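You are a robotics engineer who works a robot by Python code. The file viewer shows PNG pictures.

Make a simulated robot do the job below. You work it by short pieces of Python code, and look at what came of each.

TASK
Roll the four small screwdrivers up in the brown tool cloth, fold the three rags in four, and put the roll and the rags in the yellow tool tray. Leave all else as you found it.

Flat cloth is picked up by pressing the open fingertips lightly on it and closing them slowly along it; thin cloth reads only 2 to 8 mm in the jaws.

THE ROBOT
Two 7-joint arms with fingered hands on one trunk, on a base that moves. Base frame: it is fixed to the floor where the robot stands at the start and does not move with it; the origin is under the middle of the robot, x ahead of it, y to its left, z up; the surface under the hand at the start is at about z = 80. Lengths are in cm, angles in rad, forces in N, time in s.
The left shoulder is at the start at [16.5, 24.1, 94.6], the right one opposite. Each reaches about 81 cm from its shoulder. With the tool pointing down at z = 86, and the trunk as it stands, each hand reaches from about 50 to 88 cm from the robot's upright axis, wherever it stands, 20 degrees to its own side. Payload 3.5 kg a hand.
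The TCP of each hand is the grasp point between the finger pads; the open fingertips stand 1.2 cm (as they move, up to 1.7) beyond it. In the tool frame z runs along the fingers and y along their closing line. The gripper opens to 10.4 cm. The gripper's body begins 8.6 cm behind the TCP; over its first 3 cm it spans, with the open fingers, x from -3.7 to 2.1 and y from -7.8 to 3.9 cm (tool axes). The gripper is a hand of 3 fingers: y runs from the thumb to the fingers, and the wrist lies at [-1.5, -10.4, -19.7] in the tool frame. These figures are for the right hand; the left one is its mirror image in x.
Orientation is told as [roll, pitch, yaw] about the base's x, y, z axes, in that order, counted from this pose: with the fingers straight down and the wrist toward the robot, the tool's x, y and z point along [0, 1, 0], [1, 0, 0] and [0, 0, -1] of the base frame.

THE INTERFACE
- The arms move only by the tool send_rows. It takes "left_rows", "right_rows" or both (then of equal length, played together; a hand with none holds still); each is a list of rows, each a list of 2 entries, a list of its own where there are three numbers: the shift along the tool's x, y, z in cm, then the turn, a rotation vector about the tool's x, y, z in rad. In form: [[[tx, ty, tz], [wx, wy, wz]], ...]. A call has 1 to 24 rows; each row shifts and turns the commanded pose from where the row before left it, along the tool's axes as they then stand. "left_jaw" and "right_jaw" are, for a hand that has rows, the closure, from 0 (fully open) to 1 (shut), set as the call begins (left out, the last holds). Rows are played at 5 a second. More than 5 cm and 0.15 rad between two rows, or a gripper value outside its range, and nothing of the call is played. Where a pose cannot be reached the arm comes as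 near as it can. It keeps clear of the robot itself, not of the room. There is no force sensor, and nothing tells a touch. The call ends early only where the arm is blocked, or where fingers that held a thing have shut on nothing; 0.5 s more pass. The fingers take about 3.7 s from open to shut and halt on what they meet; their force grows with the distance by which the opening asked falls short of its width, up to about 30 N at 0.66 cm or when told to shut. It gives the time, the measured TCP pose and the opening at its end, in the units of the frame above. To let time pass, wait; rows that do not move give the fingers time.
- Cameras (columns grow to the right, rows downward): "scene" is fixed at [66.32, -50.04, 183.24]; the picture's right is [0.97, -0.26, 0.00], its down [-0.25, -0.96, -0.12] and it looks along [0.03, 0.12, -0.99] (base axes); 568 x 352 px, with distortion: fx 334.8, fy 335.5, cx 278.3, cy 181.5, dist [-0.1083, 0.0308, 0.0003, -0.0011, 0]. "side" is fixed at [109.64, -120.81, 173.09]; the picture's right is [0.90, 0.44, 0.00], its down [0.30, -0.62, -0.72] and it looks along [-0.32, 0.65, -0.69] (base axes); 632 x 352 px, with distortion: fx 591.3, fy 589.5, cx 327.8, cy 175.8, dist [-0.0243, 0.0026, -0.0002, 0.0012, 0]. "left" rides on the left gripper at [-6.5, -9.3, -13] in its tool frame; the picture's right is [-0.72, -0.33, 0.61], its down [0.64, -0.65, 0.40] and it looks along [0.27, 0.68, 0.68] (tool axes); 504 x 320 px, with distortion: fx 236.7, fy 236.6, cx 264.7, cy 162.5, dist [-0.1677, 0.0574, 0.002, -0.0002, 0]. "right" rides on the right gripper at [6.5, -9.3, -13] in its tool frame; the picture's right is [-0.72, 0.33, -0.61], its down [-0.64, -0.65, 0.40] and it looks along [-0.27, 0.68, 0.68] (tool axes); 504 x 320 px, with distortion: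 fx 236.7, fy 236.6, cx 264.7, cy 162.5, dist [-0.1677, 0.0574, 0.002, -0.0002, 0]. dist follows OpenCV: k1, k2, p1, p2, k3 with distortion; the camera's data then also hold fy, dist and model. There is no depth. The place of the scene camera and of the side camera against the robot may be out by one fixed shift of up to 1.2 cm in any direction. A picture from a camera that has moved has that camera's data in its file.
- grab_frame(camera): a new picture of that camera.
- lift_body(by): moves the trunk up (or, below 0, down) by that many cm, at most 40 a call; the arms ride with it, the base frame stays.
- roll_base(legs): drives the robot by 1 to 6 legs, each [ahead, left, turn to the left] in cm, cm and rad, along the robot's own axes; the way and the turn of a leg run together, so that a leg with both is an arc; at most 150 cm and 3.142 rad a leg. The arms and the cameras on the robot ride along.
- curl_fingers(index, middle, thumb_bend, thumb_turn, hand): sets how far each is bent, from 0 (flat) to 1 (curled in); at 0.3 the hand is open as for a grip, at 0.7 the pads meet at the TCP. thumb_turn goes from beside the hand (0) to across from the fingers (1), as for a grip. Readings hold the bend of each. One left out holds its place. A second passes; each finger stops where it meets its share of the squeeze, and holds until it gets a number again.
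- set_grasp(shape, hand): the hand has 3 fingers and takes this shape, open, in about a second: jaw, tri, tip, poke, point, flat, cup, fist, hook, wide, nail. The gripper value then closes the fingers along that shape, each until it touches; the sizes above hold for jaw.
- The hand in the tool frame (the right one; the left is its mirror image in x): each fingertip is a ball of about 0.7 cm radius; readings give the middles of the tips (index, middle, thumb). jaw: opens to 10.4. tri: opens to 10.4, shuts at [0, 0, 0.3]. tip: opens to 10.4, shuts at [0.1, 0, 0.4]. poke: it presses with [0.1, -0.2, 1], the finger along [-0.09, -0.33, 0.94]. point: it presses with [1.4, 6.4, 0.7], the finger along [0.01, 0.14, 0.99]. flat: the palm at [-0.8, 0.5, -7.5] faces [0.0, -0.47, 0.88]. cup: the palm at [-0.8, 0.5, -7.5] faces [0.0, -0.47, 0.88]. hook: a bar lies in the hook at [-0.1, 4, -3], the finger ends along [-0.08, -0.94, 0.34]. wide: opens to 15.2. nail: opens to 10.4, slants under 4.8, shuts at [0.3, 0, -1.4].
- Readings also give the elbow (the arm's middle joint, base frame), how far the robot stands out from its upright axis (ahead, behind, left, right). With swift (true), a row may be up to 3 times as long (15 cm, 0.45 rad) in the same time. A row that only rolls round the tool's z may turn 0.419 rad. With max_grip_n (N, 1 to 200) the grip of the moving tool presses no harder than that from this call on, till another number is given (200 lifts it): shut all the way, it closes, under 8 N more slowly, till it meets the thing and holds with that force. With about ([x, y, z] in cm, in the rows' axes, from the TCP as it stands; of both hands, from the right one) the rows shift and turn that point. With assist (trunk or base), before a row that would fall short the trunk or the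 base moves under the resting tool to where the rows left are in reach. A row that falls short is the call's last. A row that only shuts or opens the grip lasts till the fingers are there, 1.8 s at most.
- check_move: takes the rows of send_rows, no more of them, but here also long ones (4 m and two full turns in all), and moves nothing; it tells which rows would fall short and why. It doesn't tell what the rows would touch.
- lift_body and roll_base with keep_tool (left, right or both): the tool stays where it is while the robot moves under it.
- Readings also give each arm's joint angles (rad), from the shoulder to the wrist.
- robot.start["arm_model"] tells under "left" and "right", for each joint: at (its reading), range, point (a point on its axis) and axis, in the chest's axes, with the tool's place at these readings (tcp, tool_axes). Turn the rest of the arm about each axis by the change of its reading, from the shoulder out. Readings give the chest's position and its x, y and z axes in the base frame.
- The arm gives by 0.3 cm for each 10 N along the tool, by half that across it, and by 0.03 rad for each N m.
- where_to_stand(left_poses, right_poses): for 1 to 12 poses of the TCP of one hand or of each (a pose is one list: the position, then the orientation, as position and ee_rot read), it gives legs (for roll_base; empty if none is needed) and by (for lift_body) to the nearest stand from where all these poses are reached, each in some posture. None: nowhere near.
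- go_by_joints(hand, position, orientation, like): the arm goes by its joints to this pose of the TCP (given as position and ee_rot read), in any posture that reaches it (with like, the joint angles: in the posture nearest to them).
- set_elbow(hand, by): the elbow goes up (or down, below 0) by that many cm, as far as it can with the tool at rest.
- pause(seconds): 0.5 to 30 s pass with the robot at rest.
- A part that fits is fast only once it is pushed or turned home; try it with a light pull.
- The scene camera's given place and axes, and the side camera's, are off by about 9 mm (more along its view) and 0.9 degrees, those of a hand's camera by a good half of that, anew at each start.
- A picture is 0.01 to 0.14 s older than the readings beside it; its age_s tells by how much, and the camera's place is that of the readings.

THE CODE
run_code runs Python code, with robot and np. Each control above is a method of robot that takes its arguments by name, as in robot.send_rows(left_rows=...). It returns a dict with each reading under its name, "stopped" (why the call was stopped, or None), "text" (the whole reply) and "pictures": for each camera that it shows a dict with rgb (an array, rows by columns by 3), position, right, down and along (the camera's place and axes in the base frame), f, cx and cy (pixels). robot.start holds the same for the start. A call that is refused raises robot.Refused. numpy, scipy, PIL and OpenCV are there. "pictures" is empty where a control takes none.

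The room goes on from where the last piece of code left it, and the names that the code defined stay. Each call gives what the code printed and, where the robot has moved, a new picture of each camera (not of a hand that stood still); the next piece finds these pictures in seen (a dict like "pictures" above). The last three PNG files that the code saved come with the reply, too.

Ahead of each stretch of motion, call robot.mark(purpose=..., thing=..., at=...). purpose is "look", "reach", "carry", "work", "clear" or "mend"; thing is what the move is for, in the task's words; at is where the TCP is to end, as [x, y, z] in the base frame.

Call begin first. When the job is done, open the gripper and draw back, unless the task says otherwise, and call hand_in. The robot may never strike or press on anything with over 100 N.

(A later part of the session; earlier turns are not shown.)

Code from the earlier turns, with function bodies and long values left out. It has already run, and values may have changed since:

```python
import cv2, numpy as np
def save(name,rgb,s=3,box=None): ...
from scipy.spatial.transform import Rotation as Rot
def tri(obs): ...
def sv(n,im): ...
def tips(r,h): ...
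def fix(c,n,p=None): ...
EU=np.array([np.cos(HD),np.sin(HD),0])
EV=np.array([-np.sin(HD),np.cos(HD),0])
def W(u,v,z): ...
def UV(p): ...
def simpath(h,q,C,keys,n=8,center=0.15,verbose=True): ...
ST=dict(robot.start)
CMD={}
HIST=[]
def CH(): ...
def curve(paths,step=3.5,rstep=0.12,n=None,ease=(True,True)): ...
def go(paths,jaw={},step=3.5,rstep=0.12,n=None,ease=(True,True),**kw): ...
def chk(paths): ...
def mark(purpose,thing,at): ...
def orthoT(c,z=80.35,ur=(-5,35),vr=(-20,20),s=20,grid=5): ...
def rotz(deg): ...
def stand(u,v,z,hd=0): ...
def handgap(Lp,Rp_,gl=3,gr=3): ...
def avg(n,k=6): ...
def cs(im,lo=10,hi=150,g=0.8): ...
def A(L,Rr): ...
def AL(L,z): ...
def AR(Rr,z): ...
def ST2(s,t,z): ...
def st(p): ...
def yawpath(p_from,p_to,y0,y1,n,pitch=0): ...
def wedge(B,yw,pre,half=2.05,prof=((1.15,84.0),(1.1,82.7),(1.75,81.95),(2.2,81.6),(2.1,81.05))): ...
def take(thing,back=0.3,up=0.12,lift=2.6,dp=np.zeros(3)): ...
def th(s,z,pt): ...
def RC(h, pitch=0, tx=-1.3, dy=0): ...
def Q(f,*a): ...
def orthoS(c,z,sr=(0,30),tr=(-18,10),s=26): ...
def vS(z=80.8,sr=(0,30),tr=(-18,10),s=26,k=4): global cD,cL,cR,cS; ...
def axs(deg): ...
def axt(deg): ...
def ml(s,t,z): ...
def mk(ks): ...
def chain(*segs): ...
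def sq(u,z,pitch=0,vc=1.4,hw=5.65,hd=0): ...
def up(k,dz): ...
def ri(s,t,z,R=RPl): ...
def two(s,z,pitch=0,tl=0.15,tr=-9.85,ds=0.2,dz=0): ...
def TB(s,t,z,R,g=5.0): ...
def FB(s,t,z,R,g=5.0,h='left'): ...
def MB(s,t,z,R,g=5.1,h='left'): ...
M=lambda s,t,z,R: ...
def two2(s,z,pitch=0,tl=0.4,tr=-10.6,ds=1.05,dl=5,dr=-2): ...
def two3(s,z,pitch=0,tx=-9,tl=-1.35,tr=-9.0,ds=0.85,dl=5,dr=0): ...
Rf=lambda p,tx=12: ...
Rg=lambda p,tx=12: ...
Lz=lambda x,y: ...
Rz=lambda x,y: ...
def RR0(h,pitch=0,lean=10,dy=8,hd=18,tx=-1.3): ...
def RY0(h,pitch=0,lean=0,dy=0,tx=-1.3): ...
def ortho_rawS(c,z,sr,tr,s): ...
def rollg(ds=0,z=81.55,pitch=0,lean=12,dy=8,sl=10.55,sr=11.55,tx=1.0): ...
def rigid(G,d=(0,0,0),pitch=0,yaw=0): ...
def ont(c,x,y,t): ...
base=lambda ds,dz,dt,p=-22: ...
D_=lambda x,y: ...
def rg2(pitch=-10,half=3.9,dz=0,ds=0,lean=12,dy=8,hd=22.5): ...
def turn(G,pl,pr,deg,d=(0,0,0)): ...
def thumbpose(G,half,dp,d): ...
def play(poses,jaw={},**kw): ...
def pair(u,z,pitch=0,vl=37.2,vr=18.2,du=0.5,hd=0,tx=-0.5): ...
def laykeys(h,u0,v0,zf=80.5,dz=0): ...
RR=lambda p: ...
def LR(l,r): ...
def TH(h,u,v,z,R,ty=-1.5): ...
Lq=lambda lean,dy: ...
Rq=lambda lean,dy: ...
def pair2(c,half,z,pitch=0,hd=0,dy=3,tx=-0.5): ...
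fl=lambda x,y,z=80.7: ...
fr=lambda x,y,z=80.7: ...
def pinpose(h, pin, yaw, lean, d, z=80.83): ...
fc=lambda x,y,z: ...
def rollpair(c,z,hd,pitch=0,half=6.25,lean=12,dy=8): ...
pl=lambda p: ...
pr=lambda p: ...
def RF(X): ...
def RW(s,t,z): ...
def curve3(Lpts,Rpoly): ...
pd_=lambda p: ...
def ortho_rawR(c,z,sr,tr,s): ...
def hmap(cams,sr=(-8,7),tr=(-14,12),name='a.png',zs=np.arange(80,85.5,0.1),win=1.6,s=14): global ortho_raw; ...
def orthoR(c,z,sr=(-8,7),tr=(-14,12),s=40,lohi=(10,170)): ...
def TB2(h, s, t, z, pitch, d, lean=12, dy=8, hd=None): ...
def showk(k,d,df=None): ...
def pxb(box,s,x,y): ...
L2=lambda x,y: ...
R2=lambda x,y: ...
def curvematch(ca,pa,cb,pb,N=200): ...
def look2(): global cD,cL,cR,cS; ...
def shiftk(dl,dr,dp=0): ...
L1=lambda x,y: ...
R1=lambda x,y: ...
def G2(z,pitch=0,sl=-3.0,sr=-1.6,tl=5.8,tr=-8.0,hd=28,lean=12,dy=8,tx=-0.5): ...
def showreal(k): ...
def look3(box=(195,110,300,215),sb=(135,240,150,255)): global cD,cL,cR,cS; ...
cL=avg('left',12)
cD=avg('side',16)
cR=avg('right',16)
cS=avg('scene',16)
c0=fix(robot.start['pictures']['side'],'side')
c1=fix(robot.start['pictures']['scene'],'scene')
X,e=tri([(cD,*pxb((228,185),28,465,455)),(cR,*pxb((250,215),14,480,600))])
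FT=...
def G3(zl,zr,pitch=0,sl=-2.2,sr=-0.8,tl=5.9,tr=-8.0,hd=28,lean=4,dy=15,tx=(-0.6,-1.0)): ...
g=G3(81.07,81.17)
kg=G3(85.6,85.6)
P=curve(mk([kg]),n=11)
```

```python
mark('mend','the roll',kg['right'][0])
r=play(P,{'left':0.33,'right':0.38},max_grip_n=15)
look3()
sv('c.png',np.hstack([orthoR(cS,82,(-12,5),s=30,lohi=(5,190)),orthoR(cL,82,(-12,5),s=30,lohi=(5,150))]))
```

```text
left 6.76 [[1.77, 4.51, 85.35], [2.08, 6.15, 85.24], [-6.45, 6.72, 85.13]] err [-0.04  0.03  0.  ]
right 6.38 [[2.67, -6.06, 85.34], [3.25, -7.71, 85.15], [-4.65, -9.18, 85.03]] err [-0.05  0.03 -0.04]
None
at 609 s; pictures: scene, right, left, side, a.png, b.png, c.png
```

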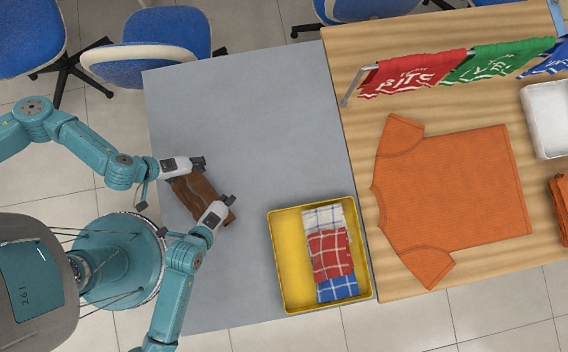

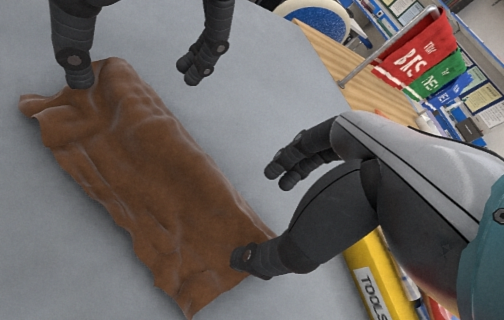

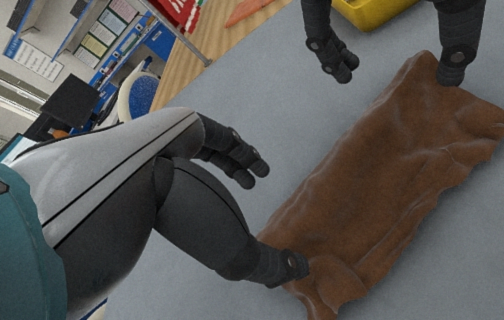

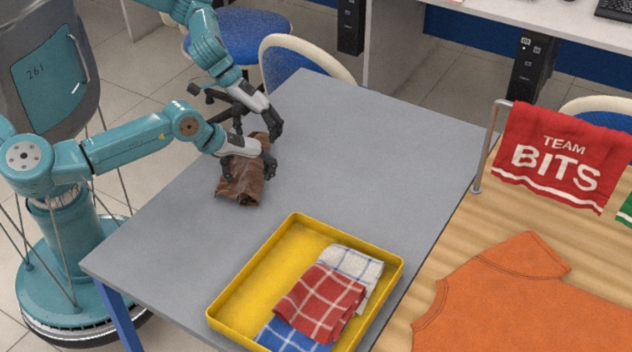

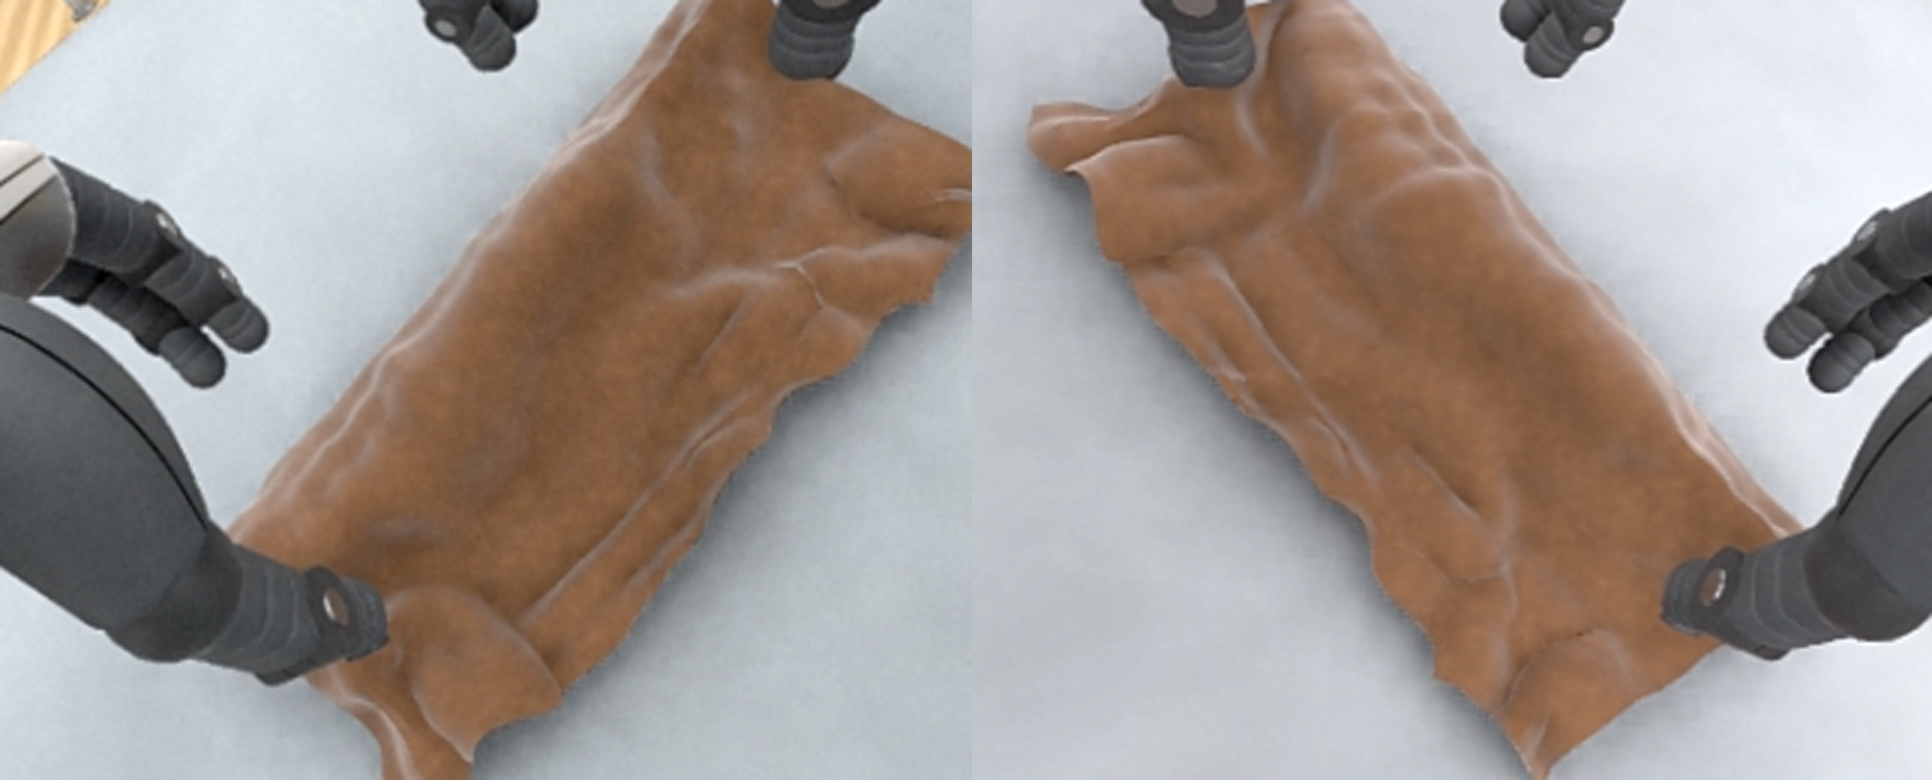

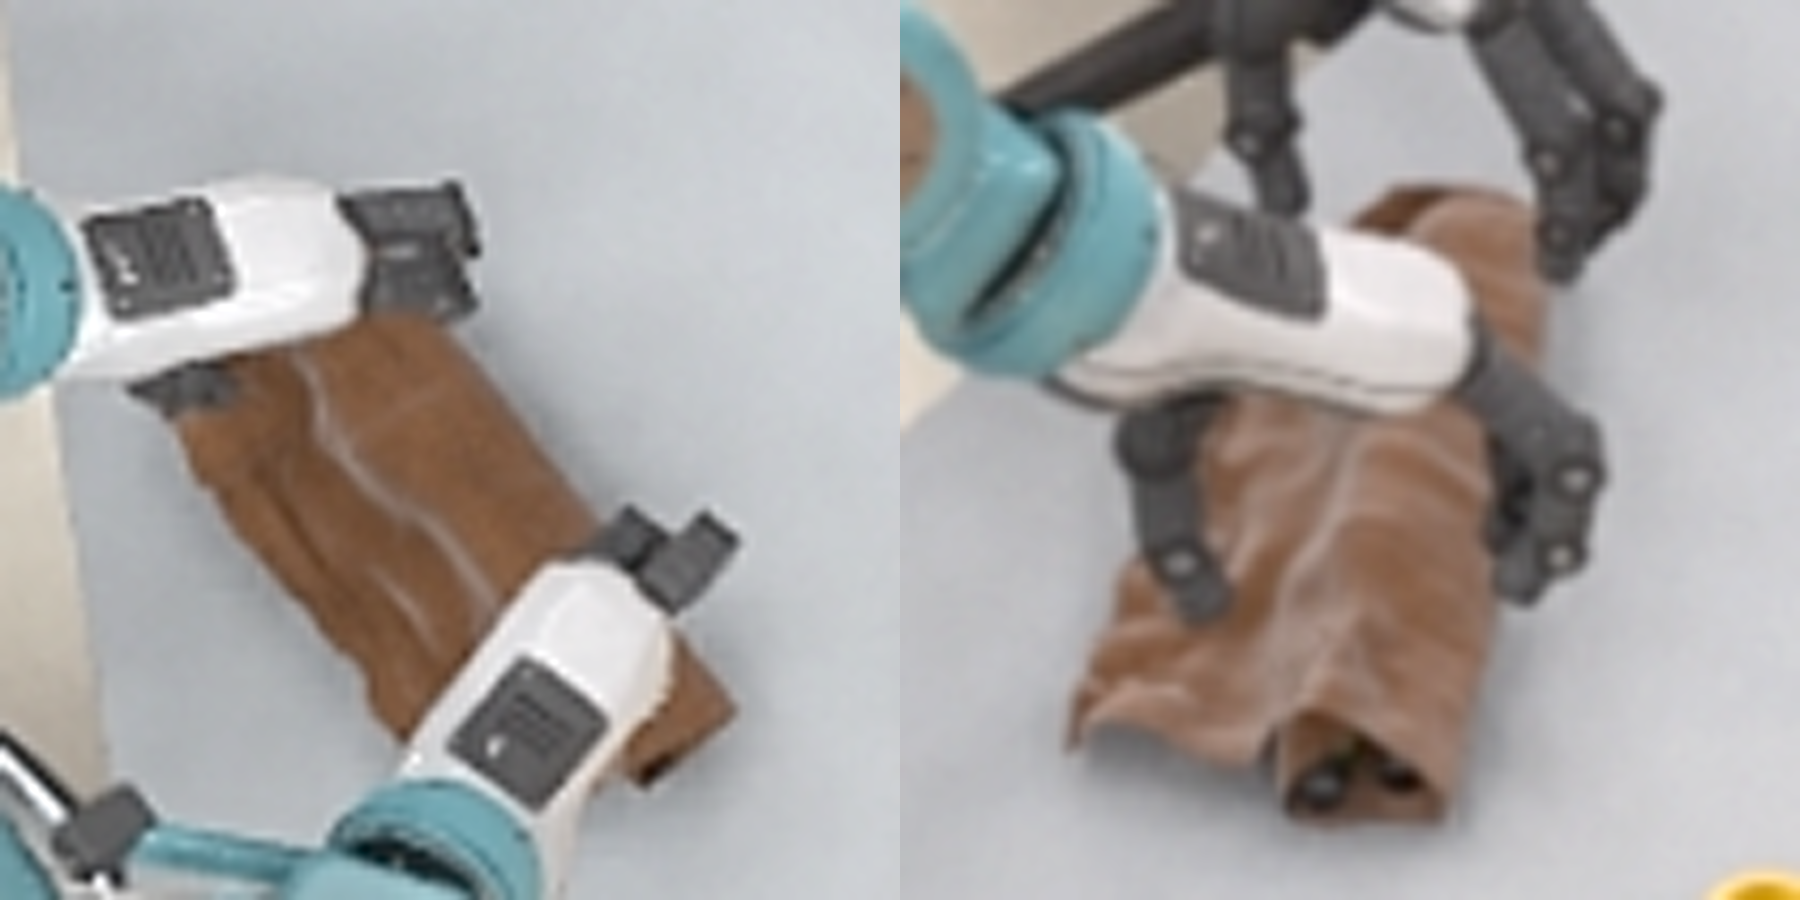

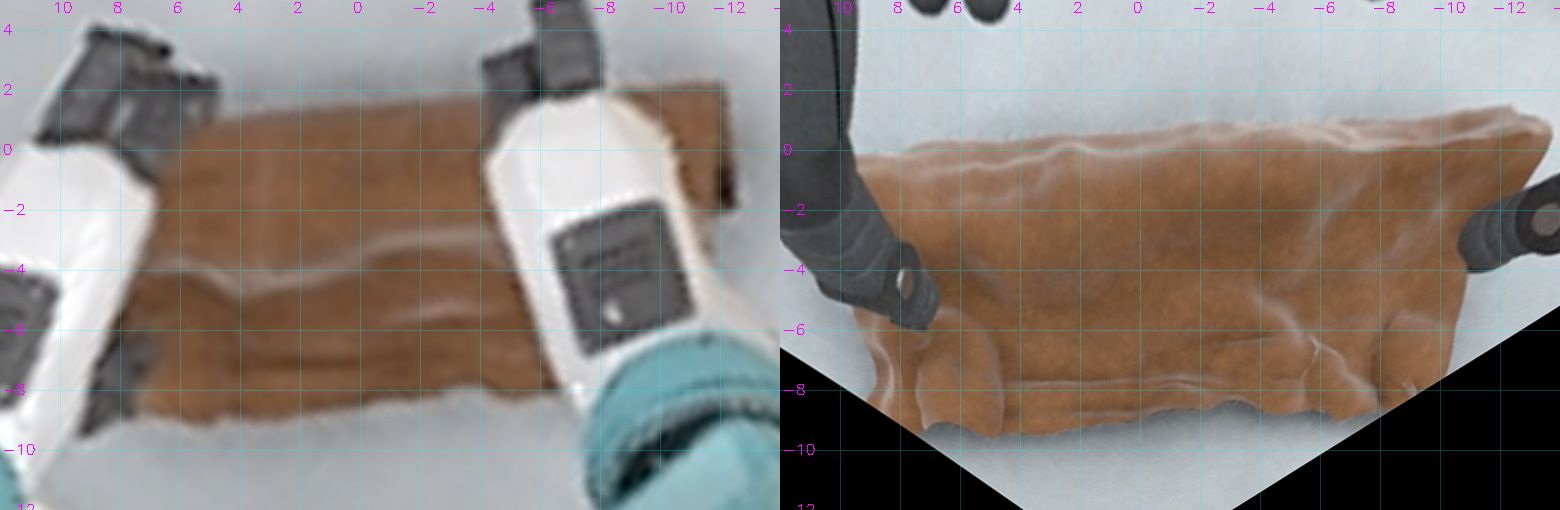

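```python
kw=dict(sl=-1.8,sr=-0.45)
g=G3(81.07,81.15,**kw);showreal(g)
mark('mend','the roll',g['right'][0])
r=go(mk([G3(83.8,83.8,**kw),G3(81.7,81.8,**kw),g]),step=1.1)
for h in ('left','right'): print(h,ST[h+'_grip_width'],[RF(t).tolist() for t in tips(ST,h)],ST[h+'_fingertips'],'err',(np.array(ST[h+'_position'])-CMD[h][0]).round(2))
print(ST['stopped'])
```

```text
left [[2.2, 4.46, 80.8], [2.51, 6.09, 80.71], [-6.02, 6.7, 80.61]]
   right [[3.06, -6.11, 80.93], [3.64, -7.76, 80.74], [-4.26, -9.22, 80.62]]
left 6.76 [[2.18, 4.47, 80.99], [2.49, 6.11, 80.88], [-6.04, 6.68, 80.77]] [[-0.64, 4.19, 0.4], [1.03, 4.19, 0.41], [0.0, -4.3, 0.36]] err [-0.02 -0.01  0.17]
right 6.41 [[3.11, -6.05, 81.19], [3.69, -7.7, 81.0], [-4.21, -9.17, 80.88]] [[0.63, 3.92, 0.4], [-1.13, 3.93, 0.47], [0.05, -4.02, 0.39]] err [0.03 0.07 0.26]
None
at 611 s; pictures: scene, right, left, side
```

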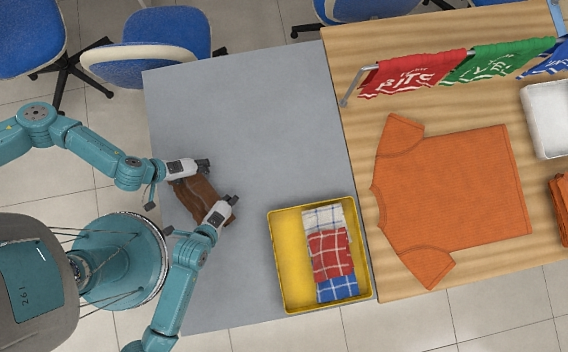

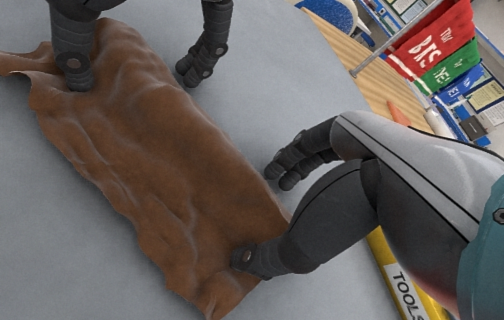

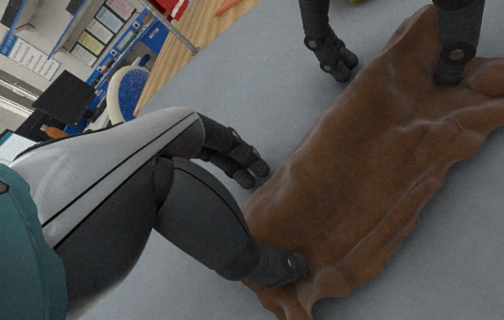

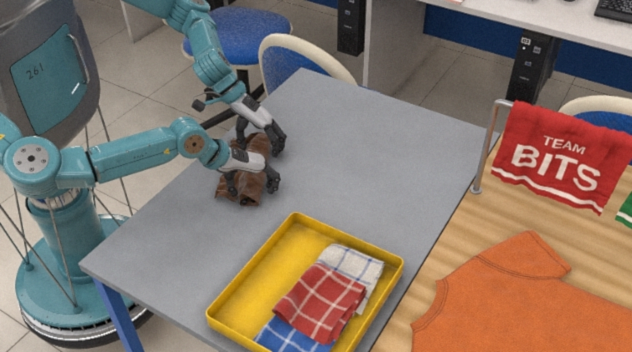

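```python
g2=G3(81.08,81.19,1.3,sl=-2.0,sr=-0.65)
P=curve(mk([g2]),n=4,ease=(False,False))
for h in P: P[h]=P[h]+[P[h][-1]]*5
r=play(P,{'left':1,'right':1},max_grip_n=12)
look3()
print(ST['left_fingertips'],ST['right_fingertips'])
```

```text
left 2.52 [[-0.09, 4.92, 80.89], [-0.24, 6.69, 80.8], [-4.86, 6.39, 80.87]] err [0.05 0.05 0.26]
right 0.96 [[-0.08, -7.07, 80.99], [0.49, -8.75, 80.91], [-2.91, -8.67, 80.97]] err [-0.01  0.05  0.22]
None
[[-0.62, 2.01, 0.49], [1.1, 1.52, 0.49], [-0.08, -2.96, 0.46]] [[0.62, 0.81, 0.48], [-1.16, 0.8, 0.43], [0.02, -2.39, 0.4]]
at 616 s; pictures: scene, right, left, side, a.png, b.png
```

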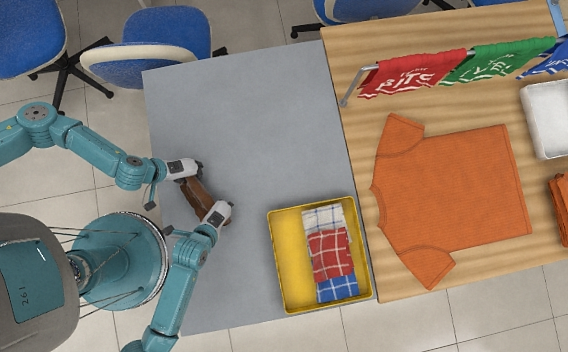

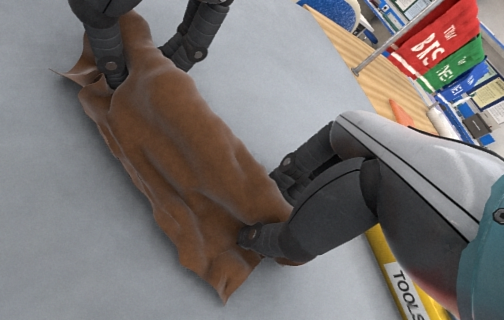

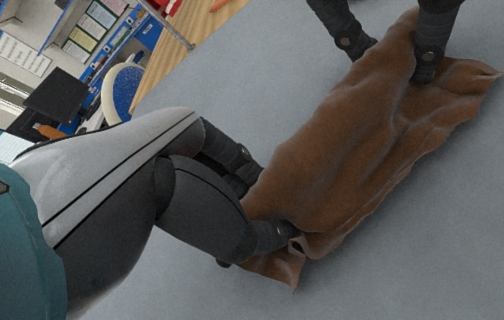

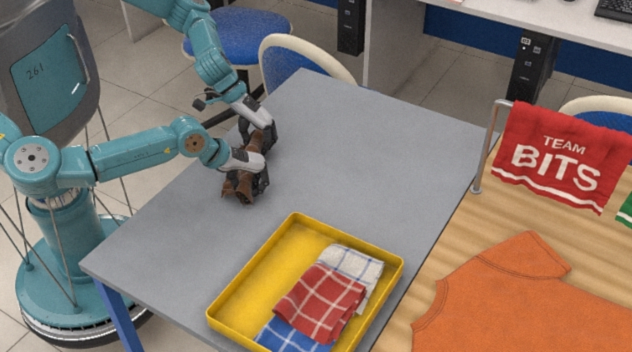

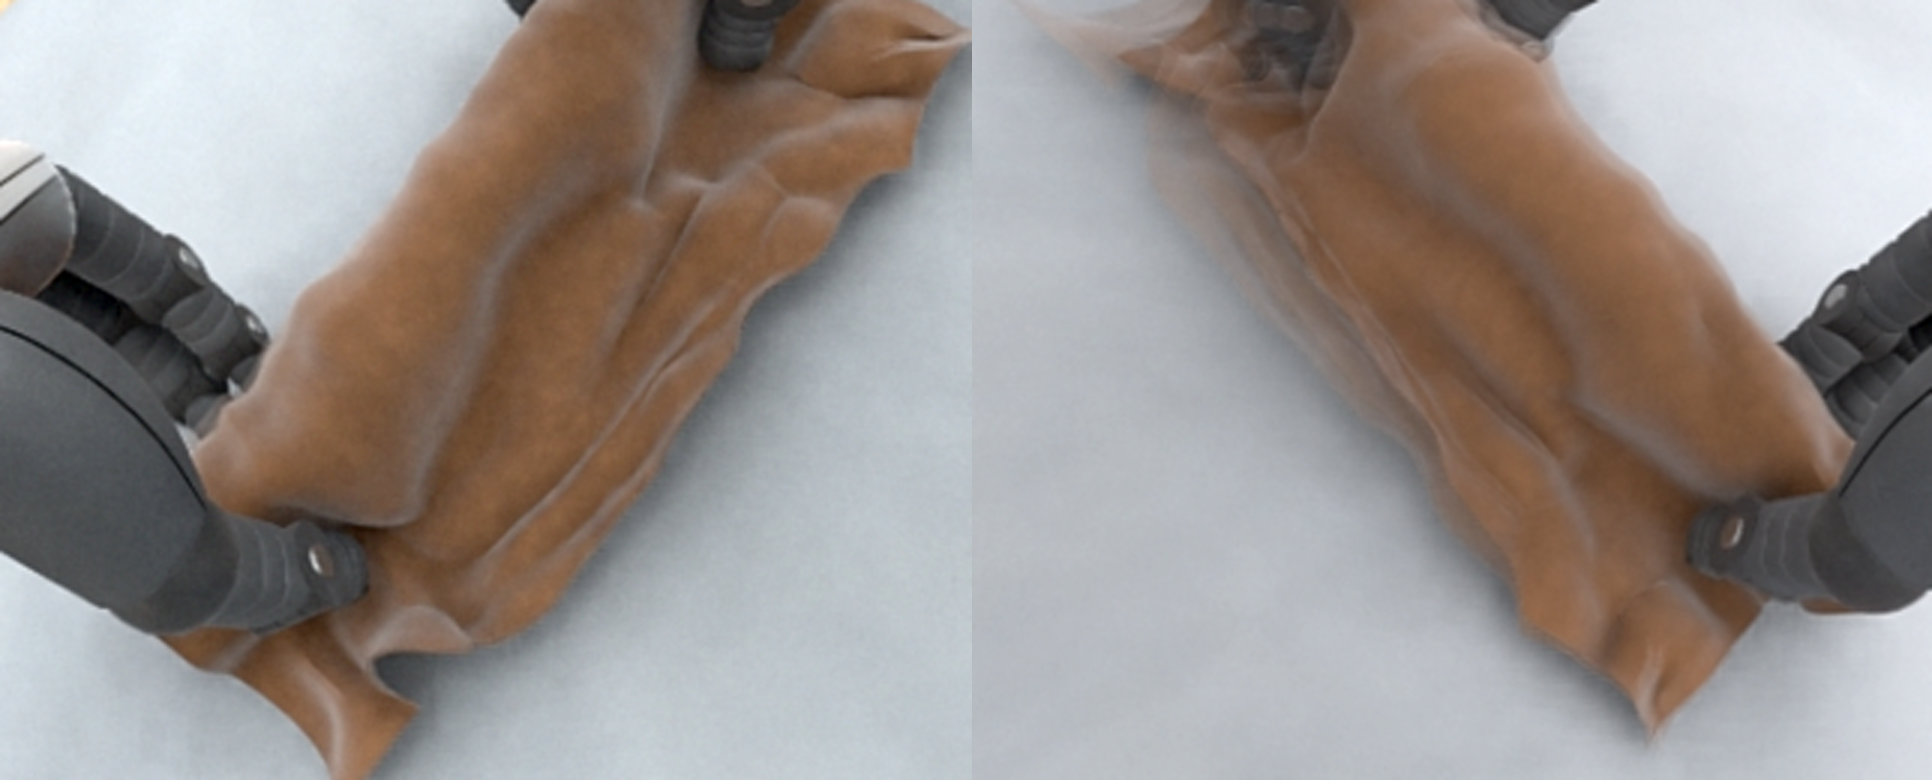

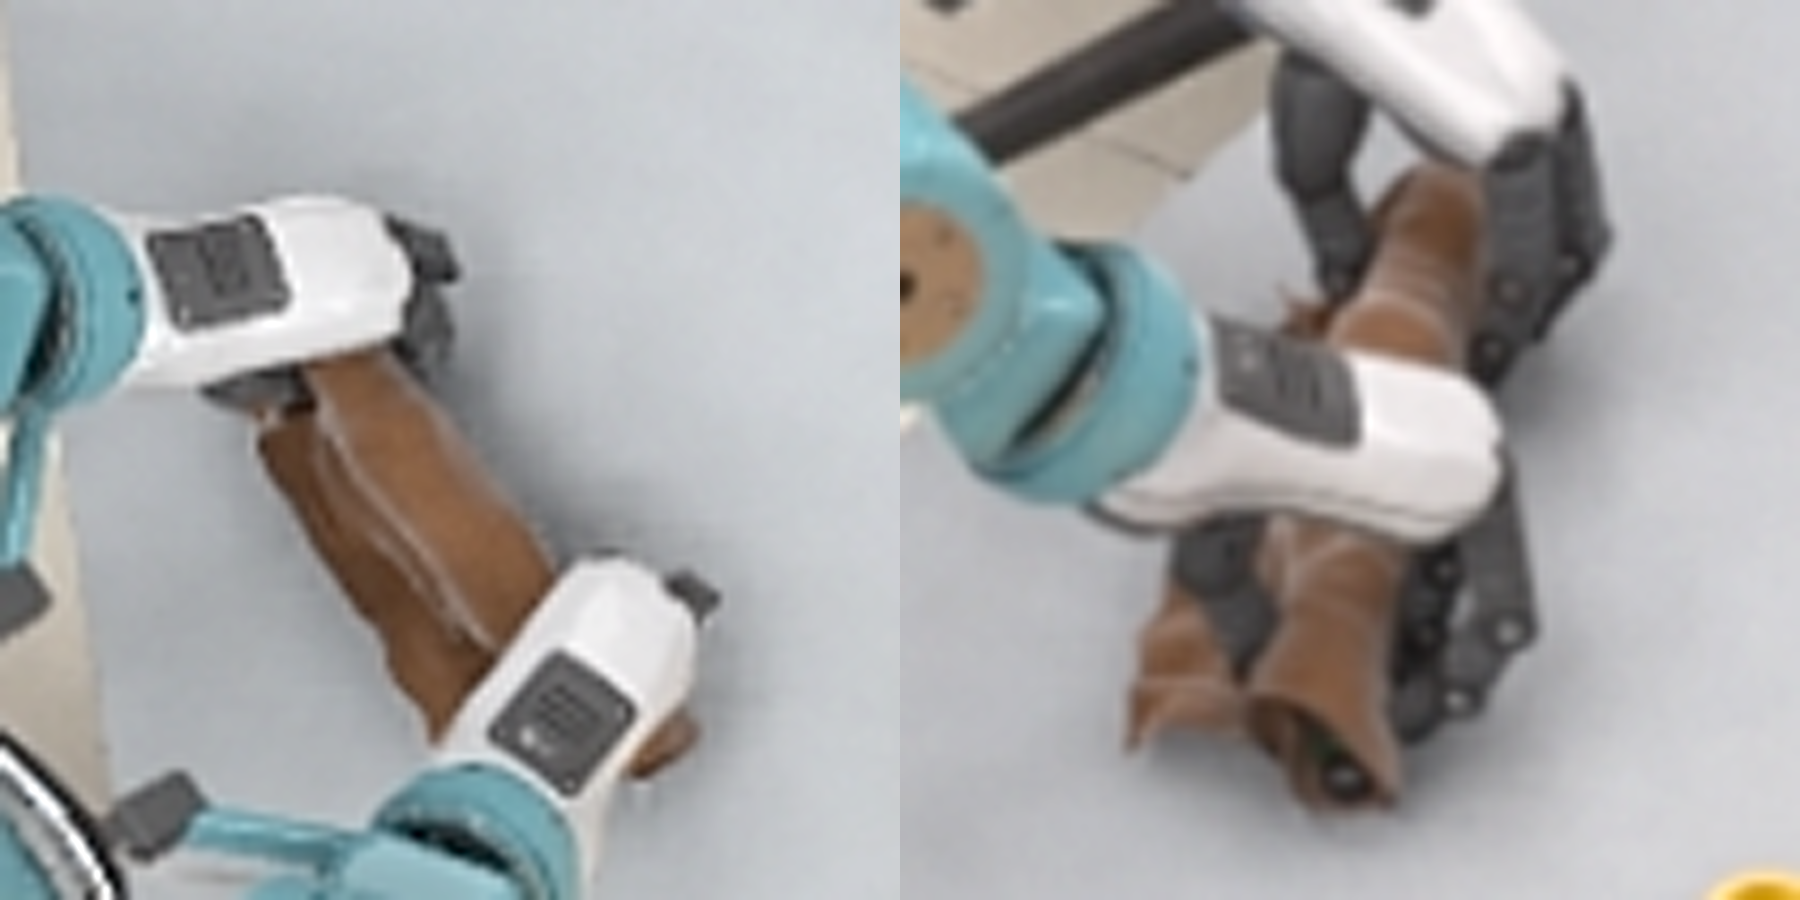

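```python
cL=avg('left',8);cR=avg('right',8);cD=avg('side',12);cS=avg('scene',8)
sv('a.png',np.hstack([cv2.resize(cs(cL['rgb'][0:320,150:504],5,150),None,fx=2.8,fy=2.8,interpolation=cv2.INTER_CUBIC),cv2.resize(cs(cR['rgb'][0:320,0:330],5,180),None,fx=2.8,fy=2.8,interpolation=cv2.INTER_CUBIC)]))
save('b.png',cs(cD['rgb'],5,150),22,(215,165,275,213))
print(CMD['left'][0],cL['position'])
```

```text
[ 45.45 -31.74  81.08] [ 37.25 -38.77  94.61]
at 616 s; pictures: a.png, b.png
```

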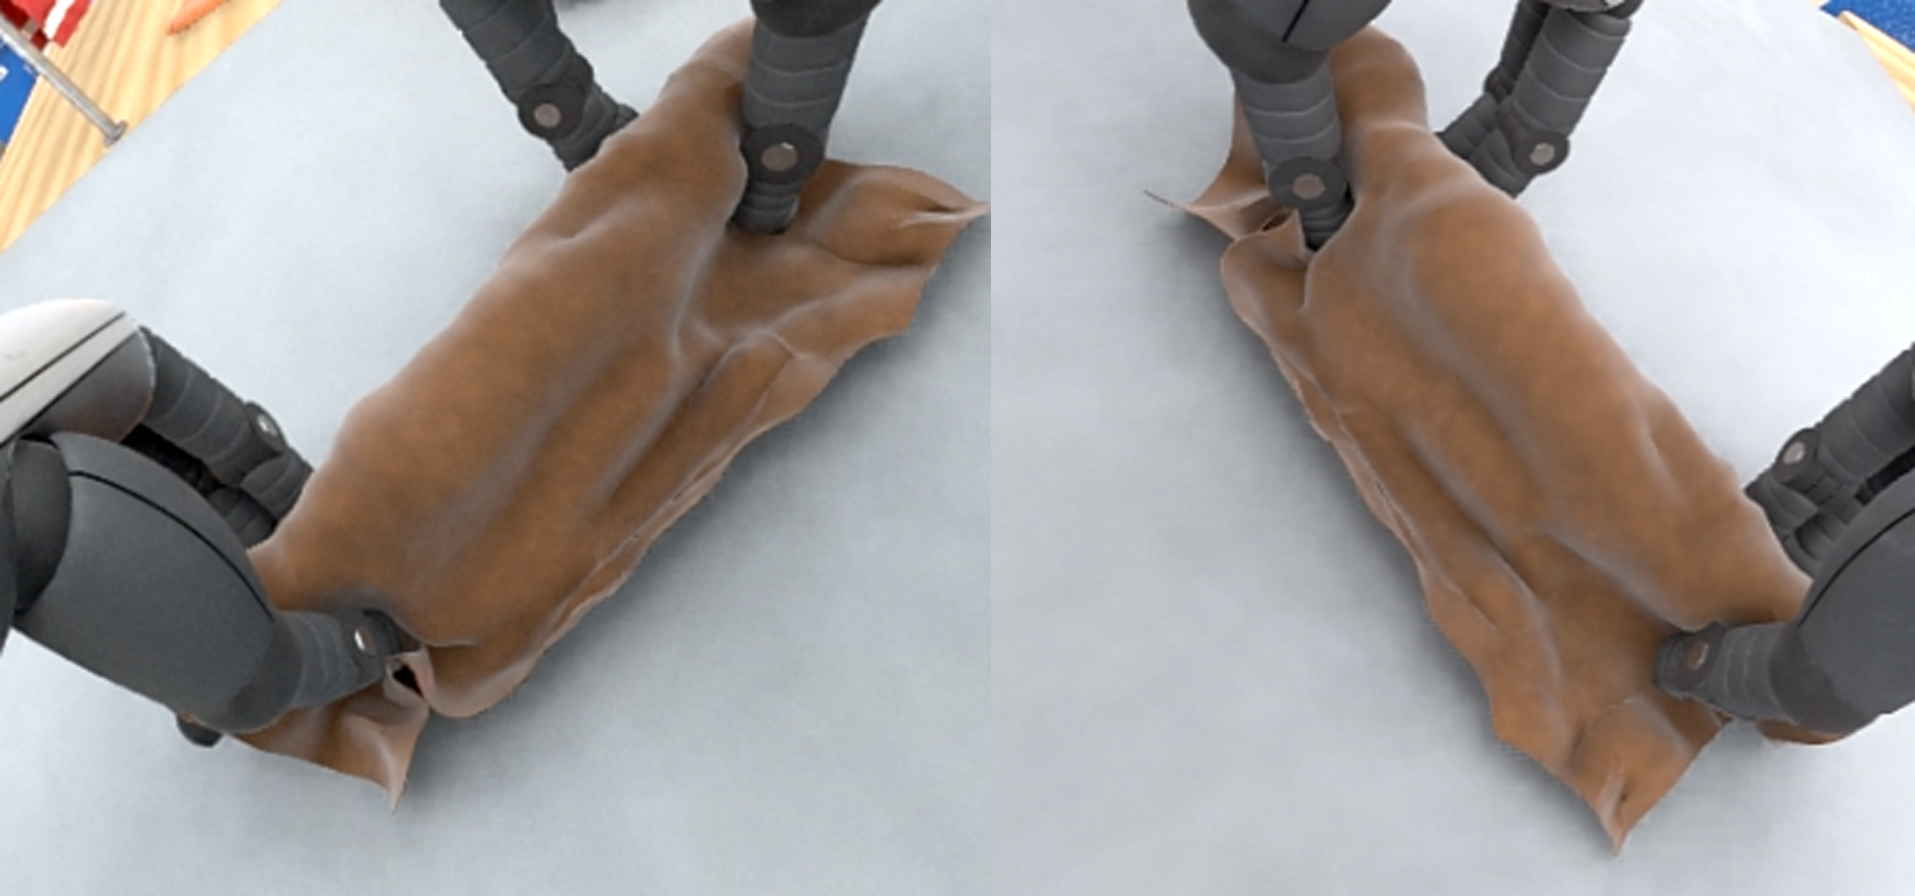

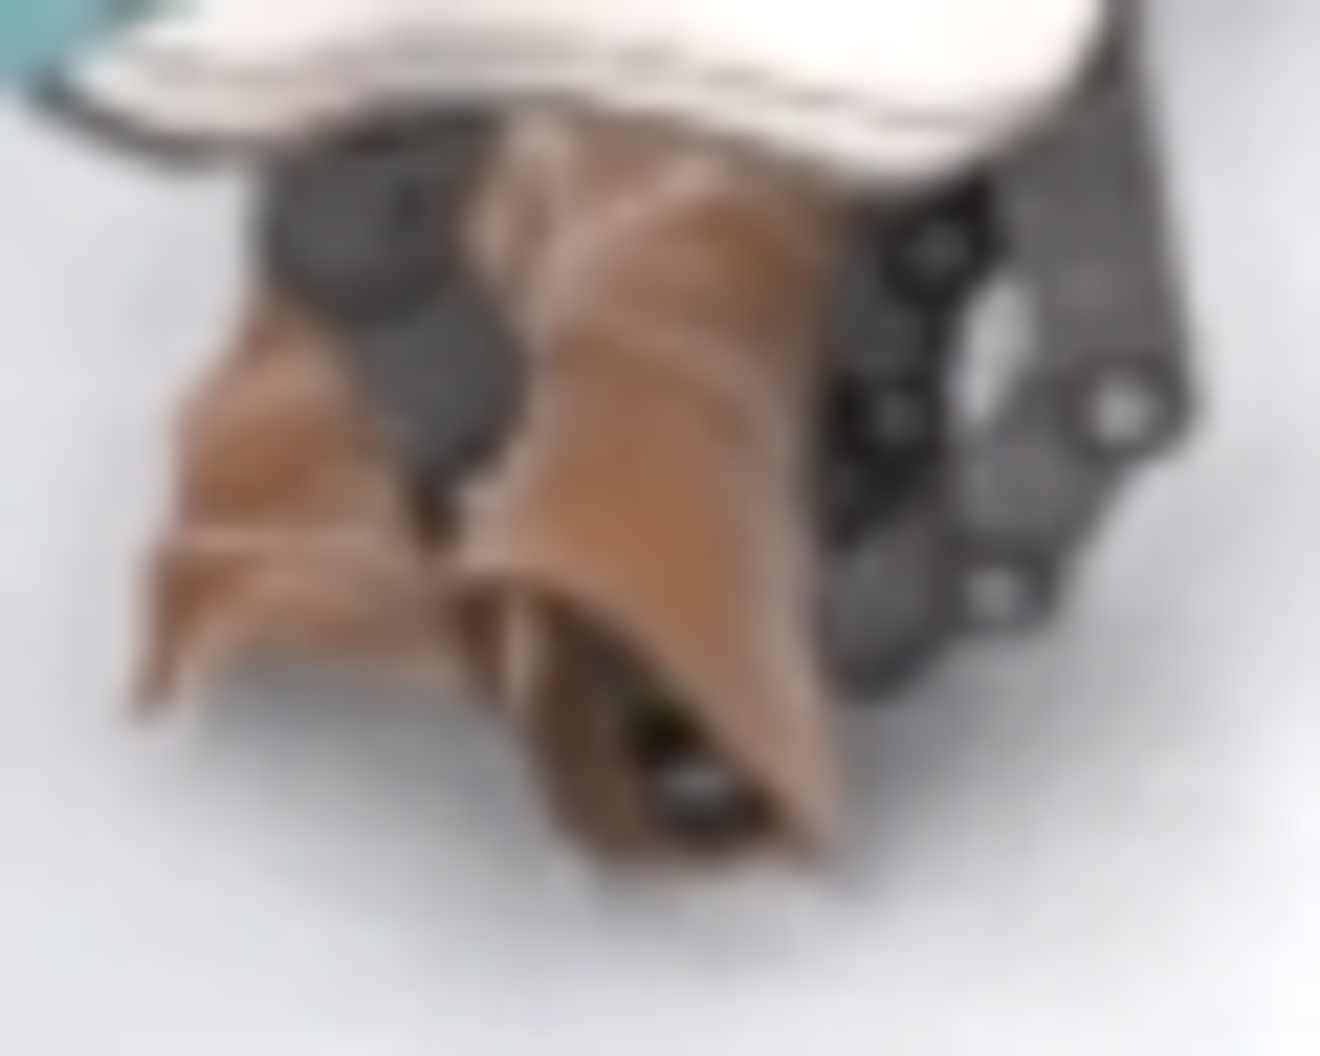

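```python
G0={h:CMD[h] for h in ('left','right')}
k1=rigid(G0,(0,0,2.3),0)
mark('carry','the roll',k1['right'][0])
r=go(mk([k1]),step=0.6)
def look4(box=(205,150,285,220)):
    global cL,cR,cS,cD
    cL=avg('left',6);cR=avg('right',6);cD=avg('side',10);cS=avg('scene',6)
    sv('a.png',np.hstack([cv2.resize(cs(cL['rgb'][0:320,150:504],5,150),None,fx=2.8,fy=2.8,interpolation=cv2.INTER_CUBIC),cv2.resize(cs(cR['rgb'][0:320,0:330],5,180),None,fx=2.8,fy=2.8,interpolation=cv2.INTER_CUBIC)]))
    save('b.png',cs(cD['rgb'],5,170),int(1100/(box[2]-box[0])),box)
    for h in ('left','right'): print(h,ST[h+'_grip_width'],[RF(t).tolist() for t in tips(ST,h)],ST[h+'_fingertips'],'err',(np.array(ST[h+'_position'])-CMD[h][0]).round(2))
    print(ST['stopped'])
look4((200,110,300,215))
```

```text
left 0.7 [[-1.16, 5.1, 83.01], [-1.55, 6.92, 82.93], [-3.64, 6.15, 83.17]] [[-0.59, 1.0, 0.43], [1.13, 0.28, 0.42], [-0.03, -1.63, 0.24]] err [-0.02 -0.02  0.03]
right 0.49 [[-0.32, -7.03, 83.11], [0.18, -8.84, 82.89], [-3.06, -8.4, 83.11]] [[0.75, 0.63, 0.47], [-1.13, 0.52, 0.55], [0.34, -2.4, 0.39]] err [-0.03  0.01  0.02]
None
at 618 s; pictures: scene, right, left, side, a.png, b.png
```

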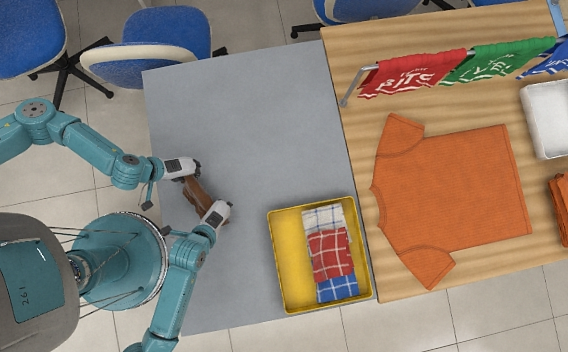

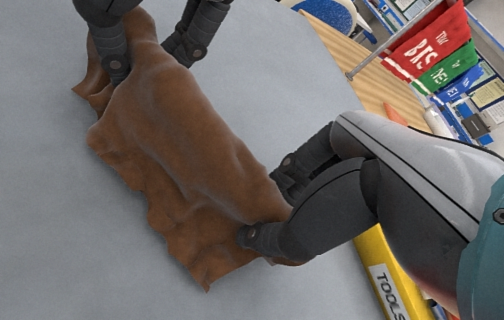

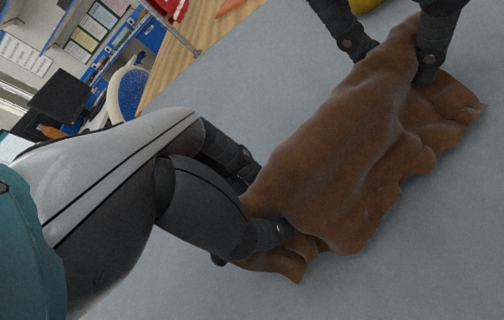

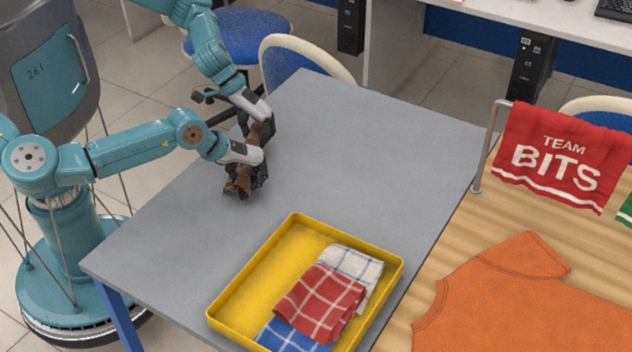

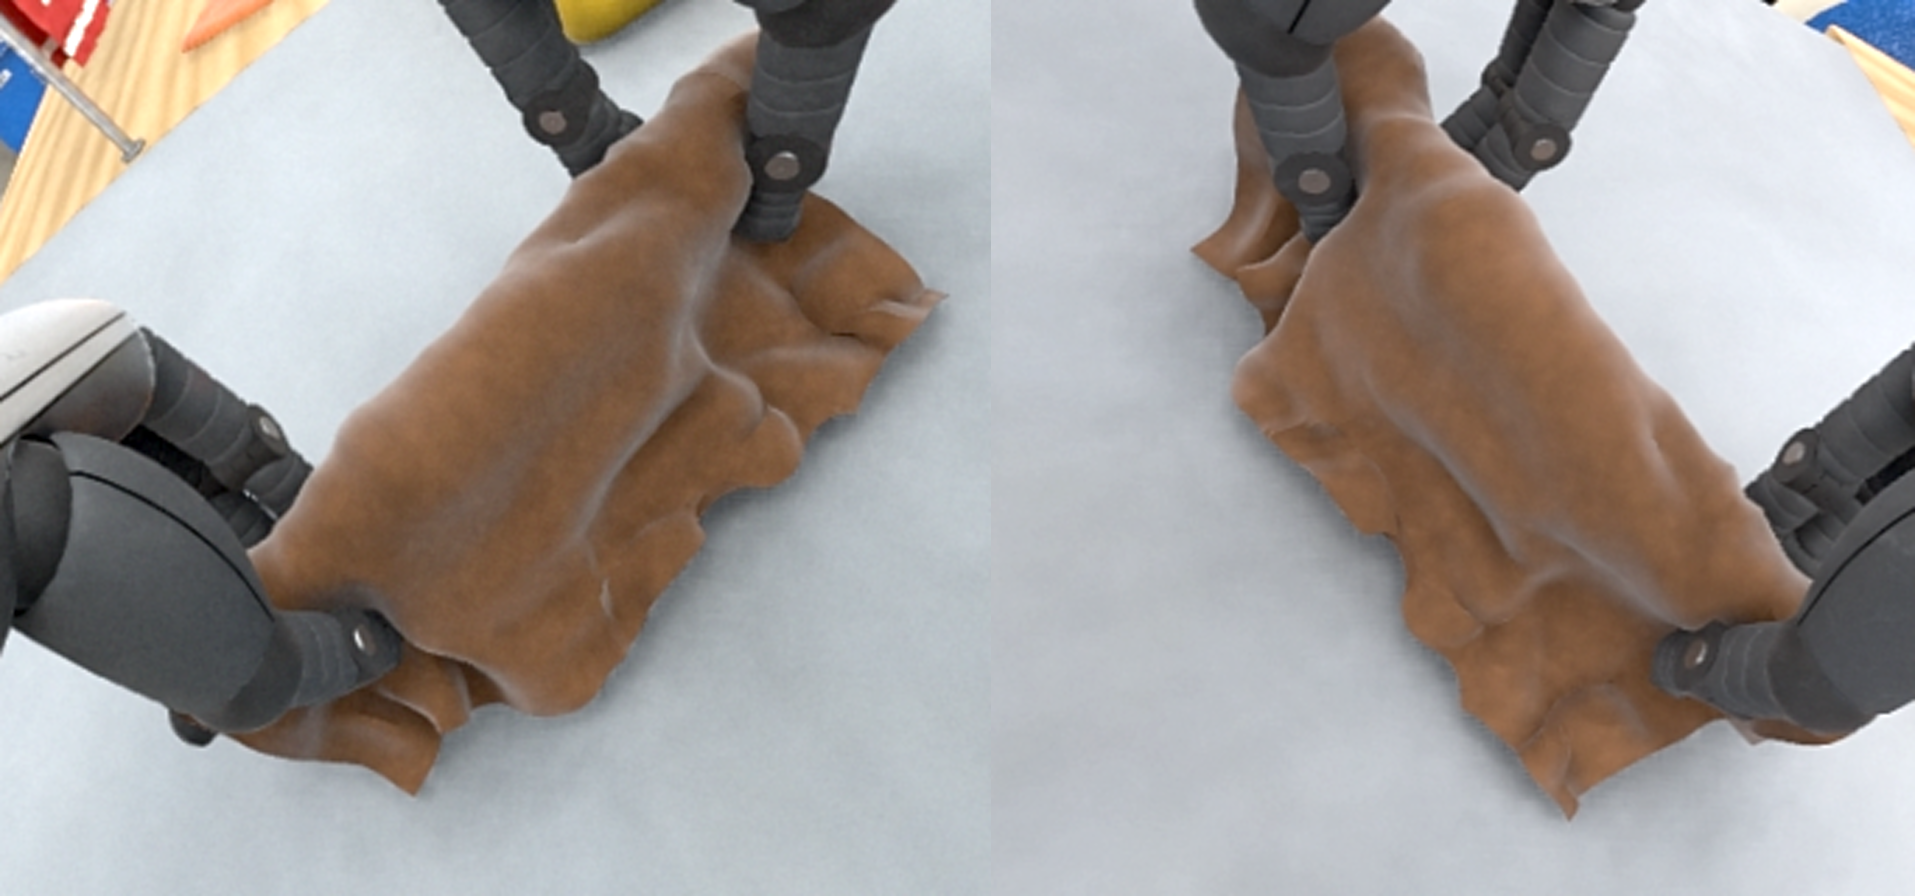

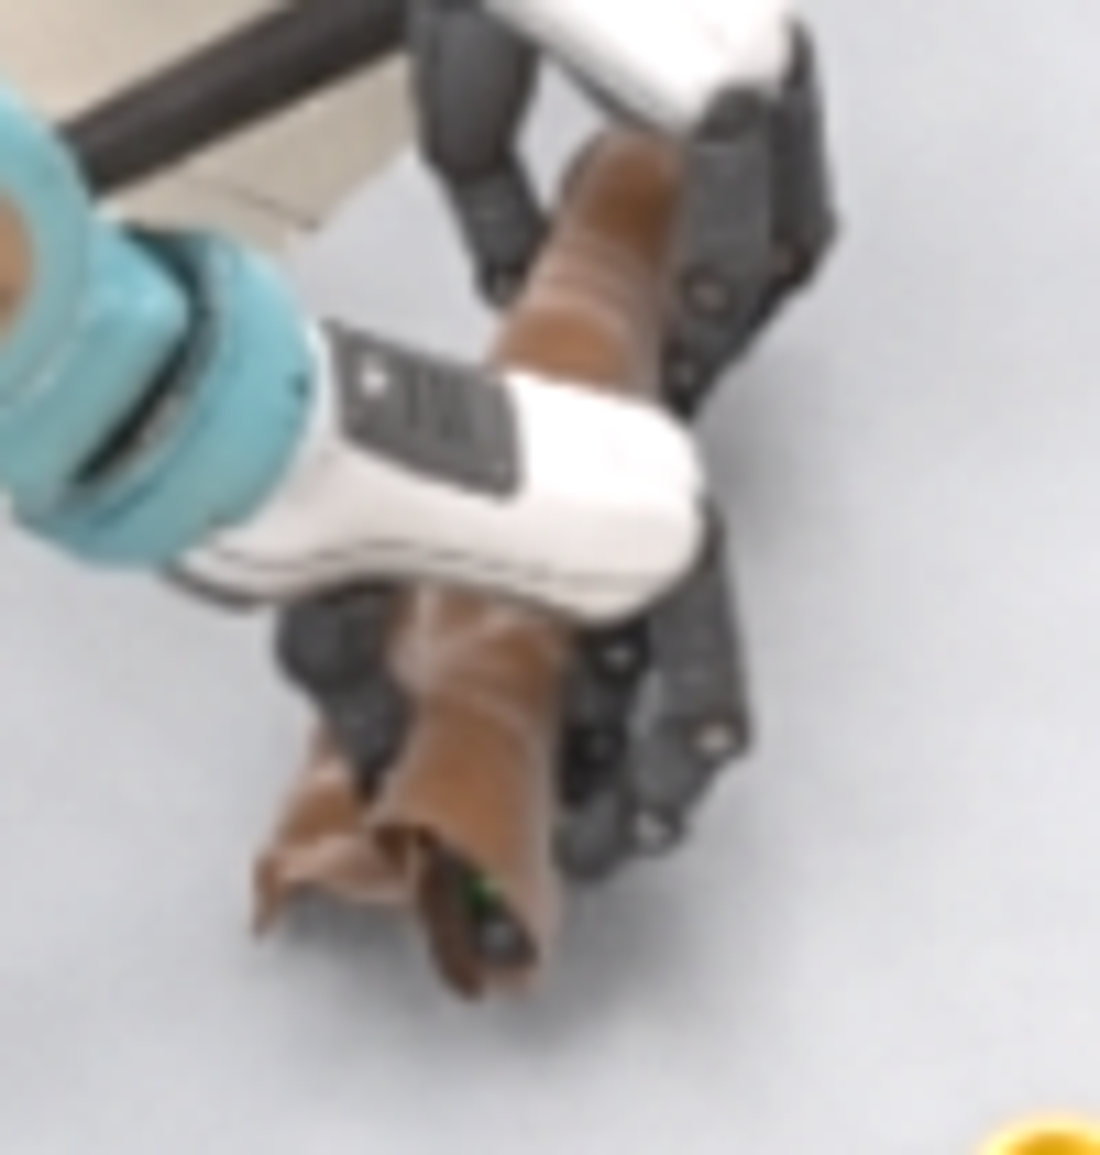

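```python
sv('a.png',np.hstack([orthoT(cS,83.6,(26,57),(-43,-7)),orthoT(cD,83.6,(26,57),(-43,-7))]))
sv('b.png',np.hstack([orthoT(cS,81.3,(26,57),(-43,-7)),orthoT(cD,81.3,(26,57),(-43,-7))]))
TP={h:np.array(ST[h+'_fingertips']) for h in ('left','right')}
def pinchmid(k): return {h:k[h][0]+k[h][1]@((TP[h][0]+TP[h][1])/4+TP[h][2]/2) for h in k}
def RP(u,v,z,pitch=0,hd=0):
    m=pinchmid(G0);c=(m['left']+m['right'])/2;a=m['left']-m['right'];a[2]=0;a/=np.linalg.norm(a)
    h0=np.degrees(np.arctan2(-a@EU,a@EV))
    Rr_=rotz(hd-h0)@Rot.from_rotvec(a*np.radians(pitch)).as_matrix()
    return {h:(W(u,v,z)+Rr_@(G0[h][0]-c),Rr_@G0[h][1]) for h in G0}
m=pinchmid(CMD);a=m['left']-m['right'];print(UV((m['left']+m['right'])/2),np.degrees(np.arctan2(-a@EU,a@EV)))
def showuv(k):
    for h in k: print('  ',h,[UV(k[h][0]+k[h][1]@t).round(1).tolist() for t in TP[h]],'cam',UV(k[h][0]+k[h][1]@np.array([6.5 if h=='right' else -6.5,-9.3,-13])).round(1))
showuv(RP(35,-25,81.8,-20))
for bs in ((-37,-13,0),(-34,-15,-5),(-36,-18,-4),(-33,-20,0),(-38,-16,-6)):
    C=stand(bs[0],bs[1],117,bs[2]);out=[]
    for h in ('left','right'):
        ks=[RP(30,-22,90,-15,3),RP(38,-25,90,-30),RP(38,-25,85,-35),RP(35,-25,81.8,-20),RP(35,-25,92,-10)]
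        q,res=simpath(h,np.array(ST[h+'_joint angles']),C,[(str(i),)+k[h] for i,k in enumerate(ks)],verbose=False);out.append(np.round(res[1:],2).tolist())
    print(bs,out)
```

```text
[11.6  -1.77 83.04] 27.699553991807832
   left [[36.2, -18.9, 82.2], [36.0, -17.1, 82.0], [33.9, -17.7, 81.5]] cam [ 20.9 -21.3  91.2]
   right [[36.2, -31.1, 82.3], [36.7, -32.9, 82.2], [33.6, -32.3, 81.3]] cam [ 21.2 -29.2  91.4]
(-37, -13, 0) [[[0.0, 0.26], [0.0, 0.16], [0.0, 0.16], [0.0, 0.19]], [[0.0, 0.89], [0.0, 0.82], [0.0, 0.83], [0.0, 0.86]]]
(-34, -15, -5) [[[0.0, 0.6], [0.0, 0.56], [0.0, 0.56], [0.0, 0.57]], [[0.0, 0.79], [0.0, 0.73], [0.0, 0.75], [0.0, 0.77]]]
(-36, -18, -4) [[[0.0, 0.61], [0.0, 0.56], [0.0, 0.57], [0.0, 0.58]], [[0.0, 0.7], [0.0, 0.65], [0.0, 0.66], [0.0, 0.68]]]
(-33, -20, 0) [[[0.0, 0.62], [0.0, 0.58], [0.0, 0.58], [0.0, 0.59]], [[0.0, 0.86], [0.0, 0.8], [0.0, 0.81], [0.0, 0.84]]]
(-38, -16, -6) [[[0.0, 0.56], [0.0, 0.51], [0.0, 0.51], [0.0, 0.52]], [[0.0, 0.61], [0.0, 0.54], [0.0, 0.56], [0.0, 0.55]]]
at 618 s; pictures: a.png, b.png
```

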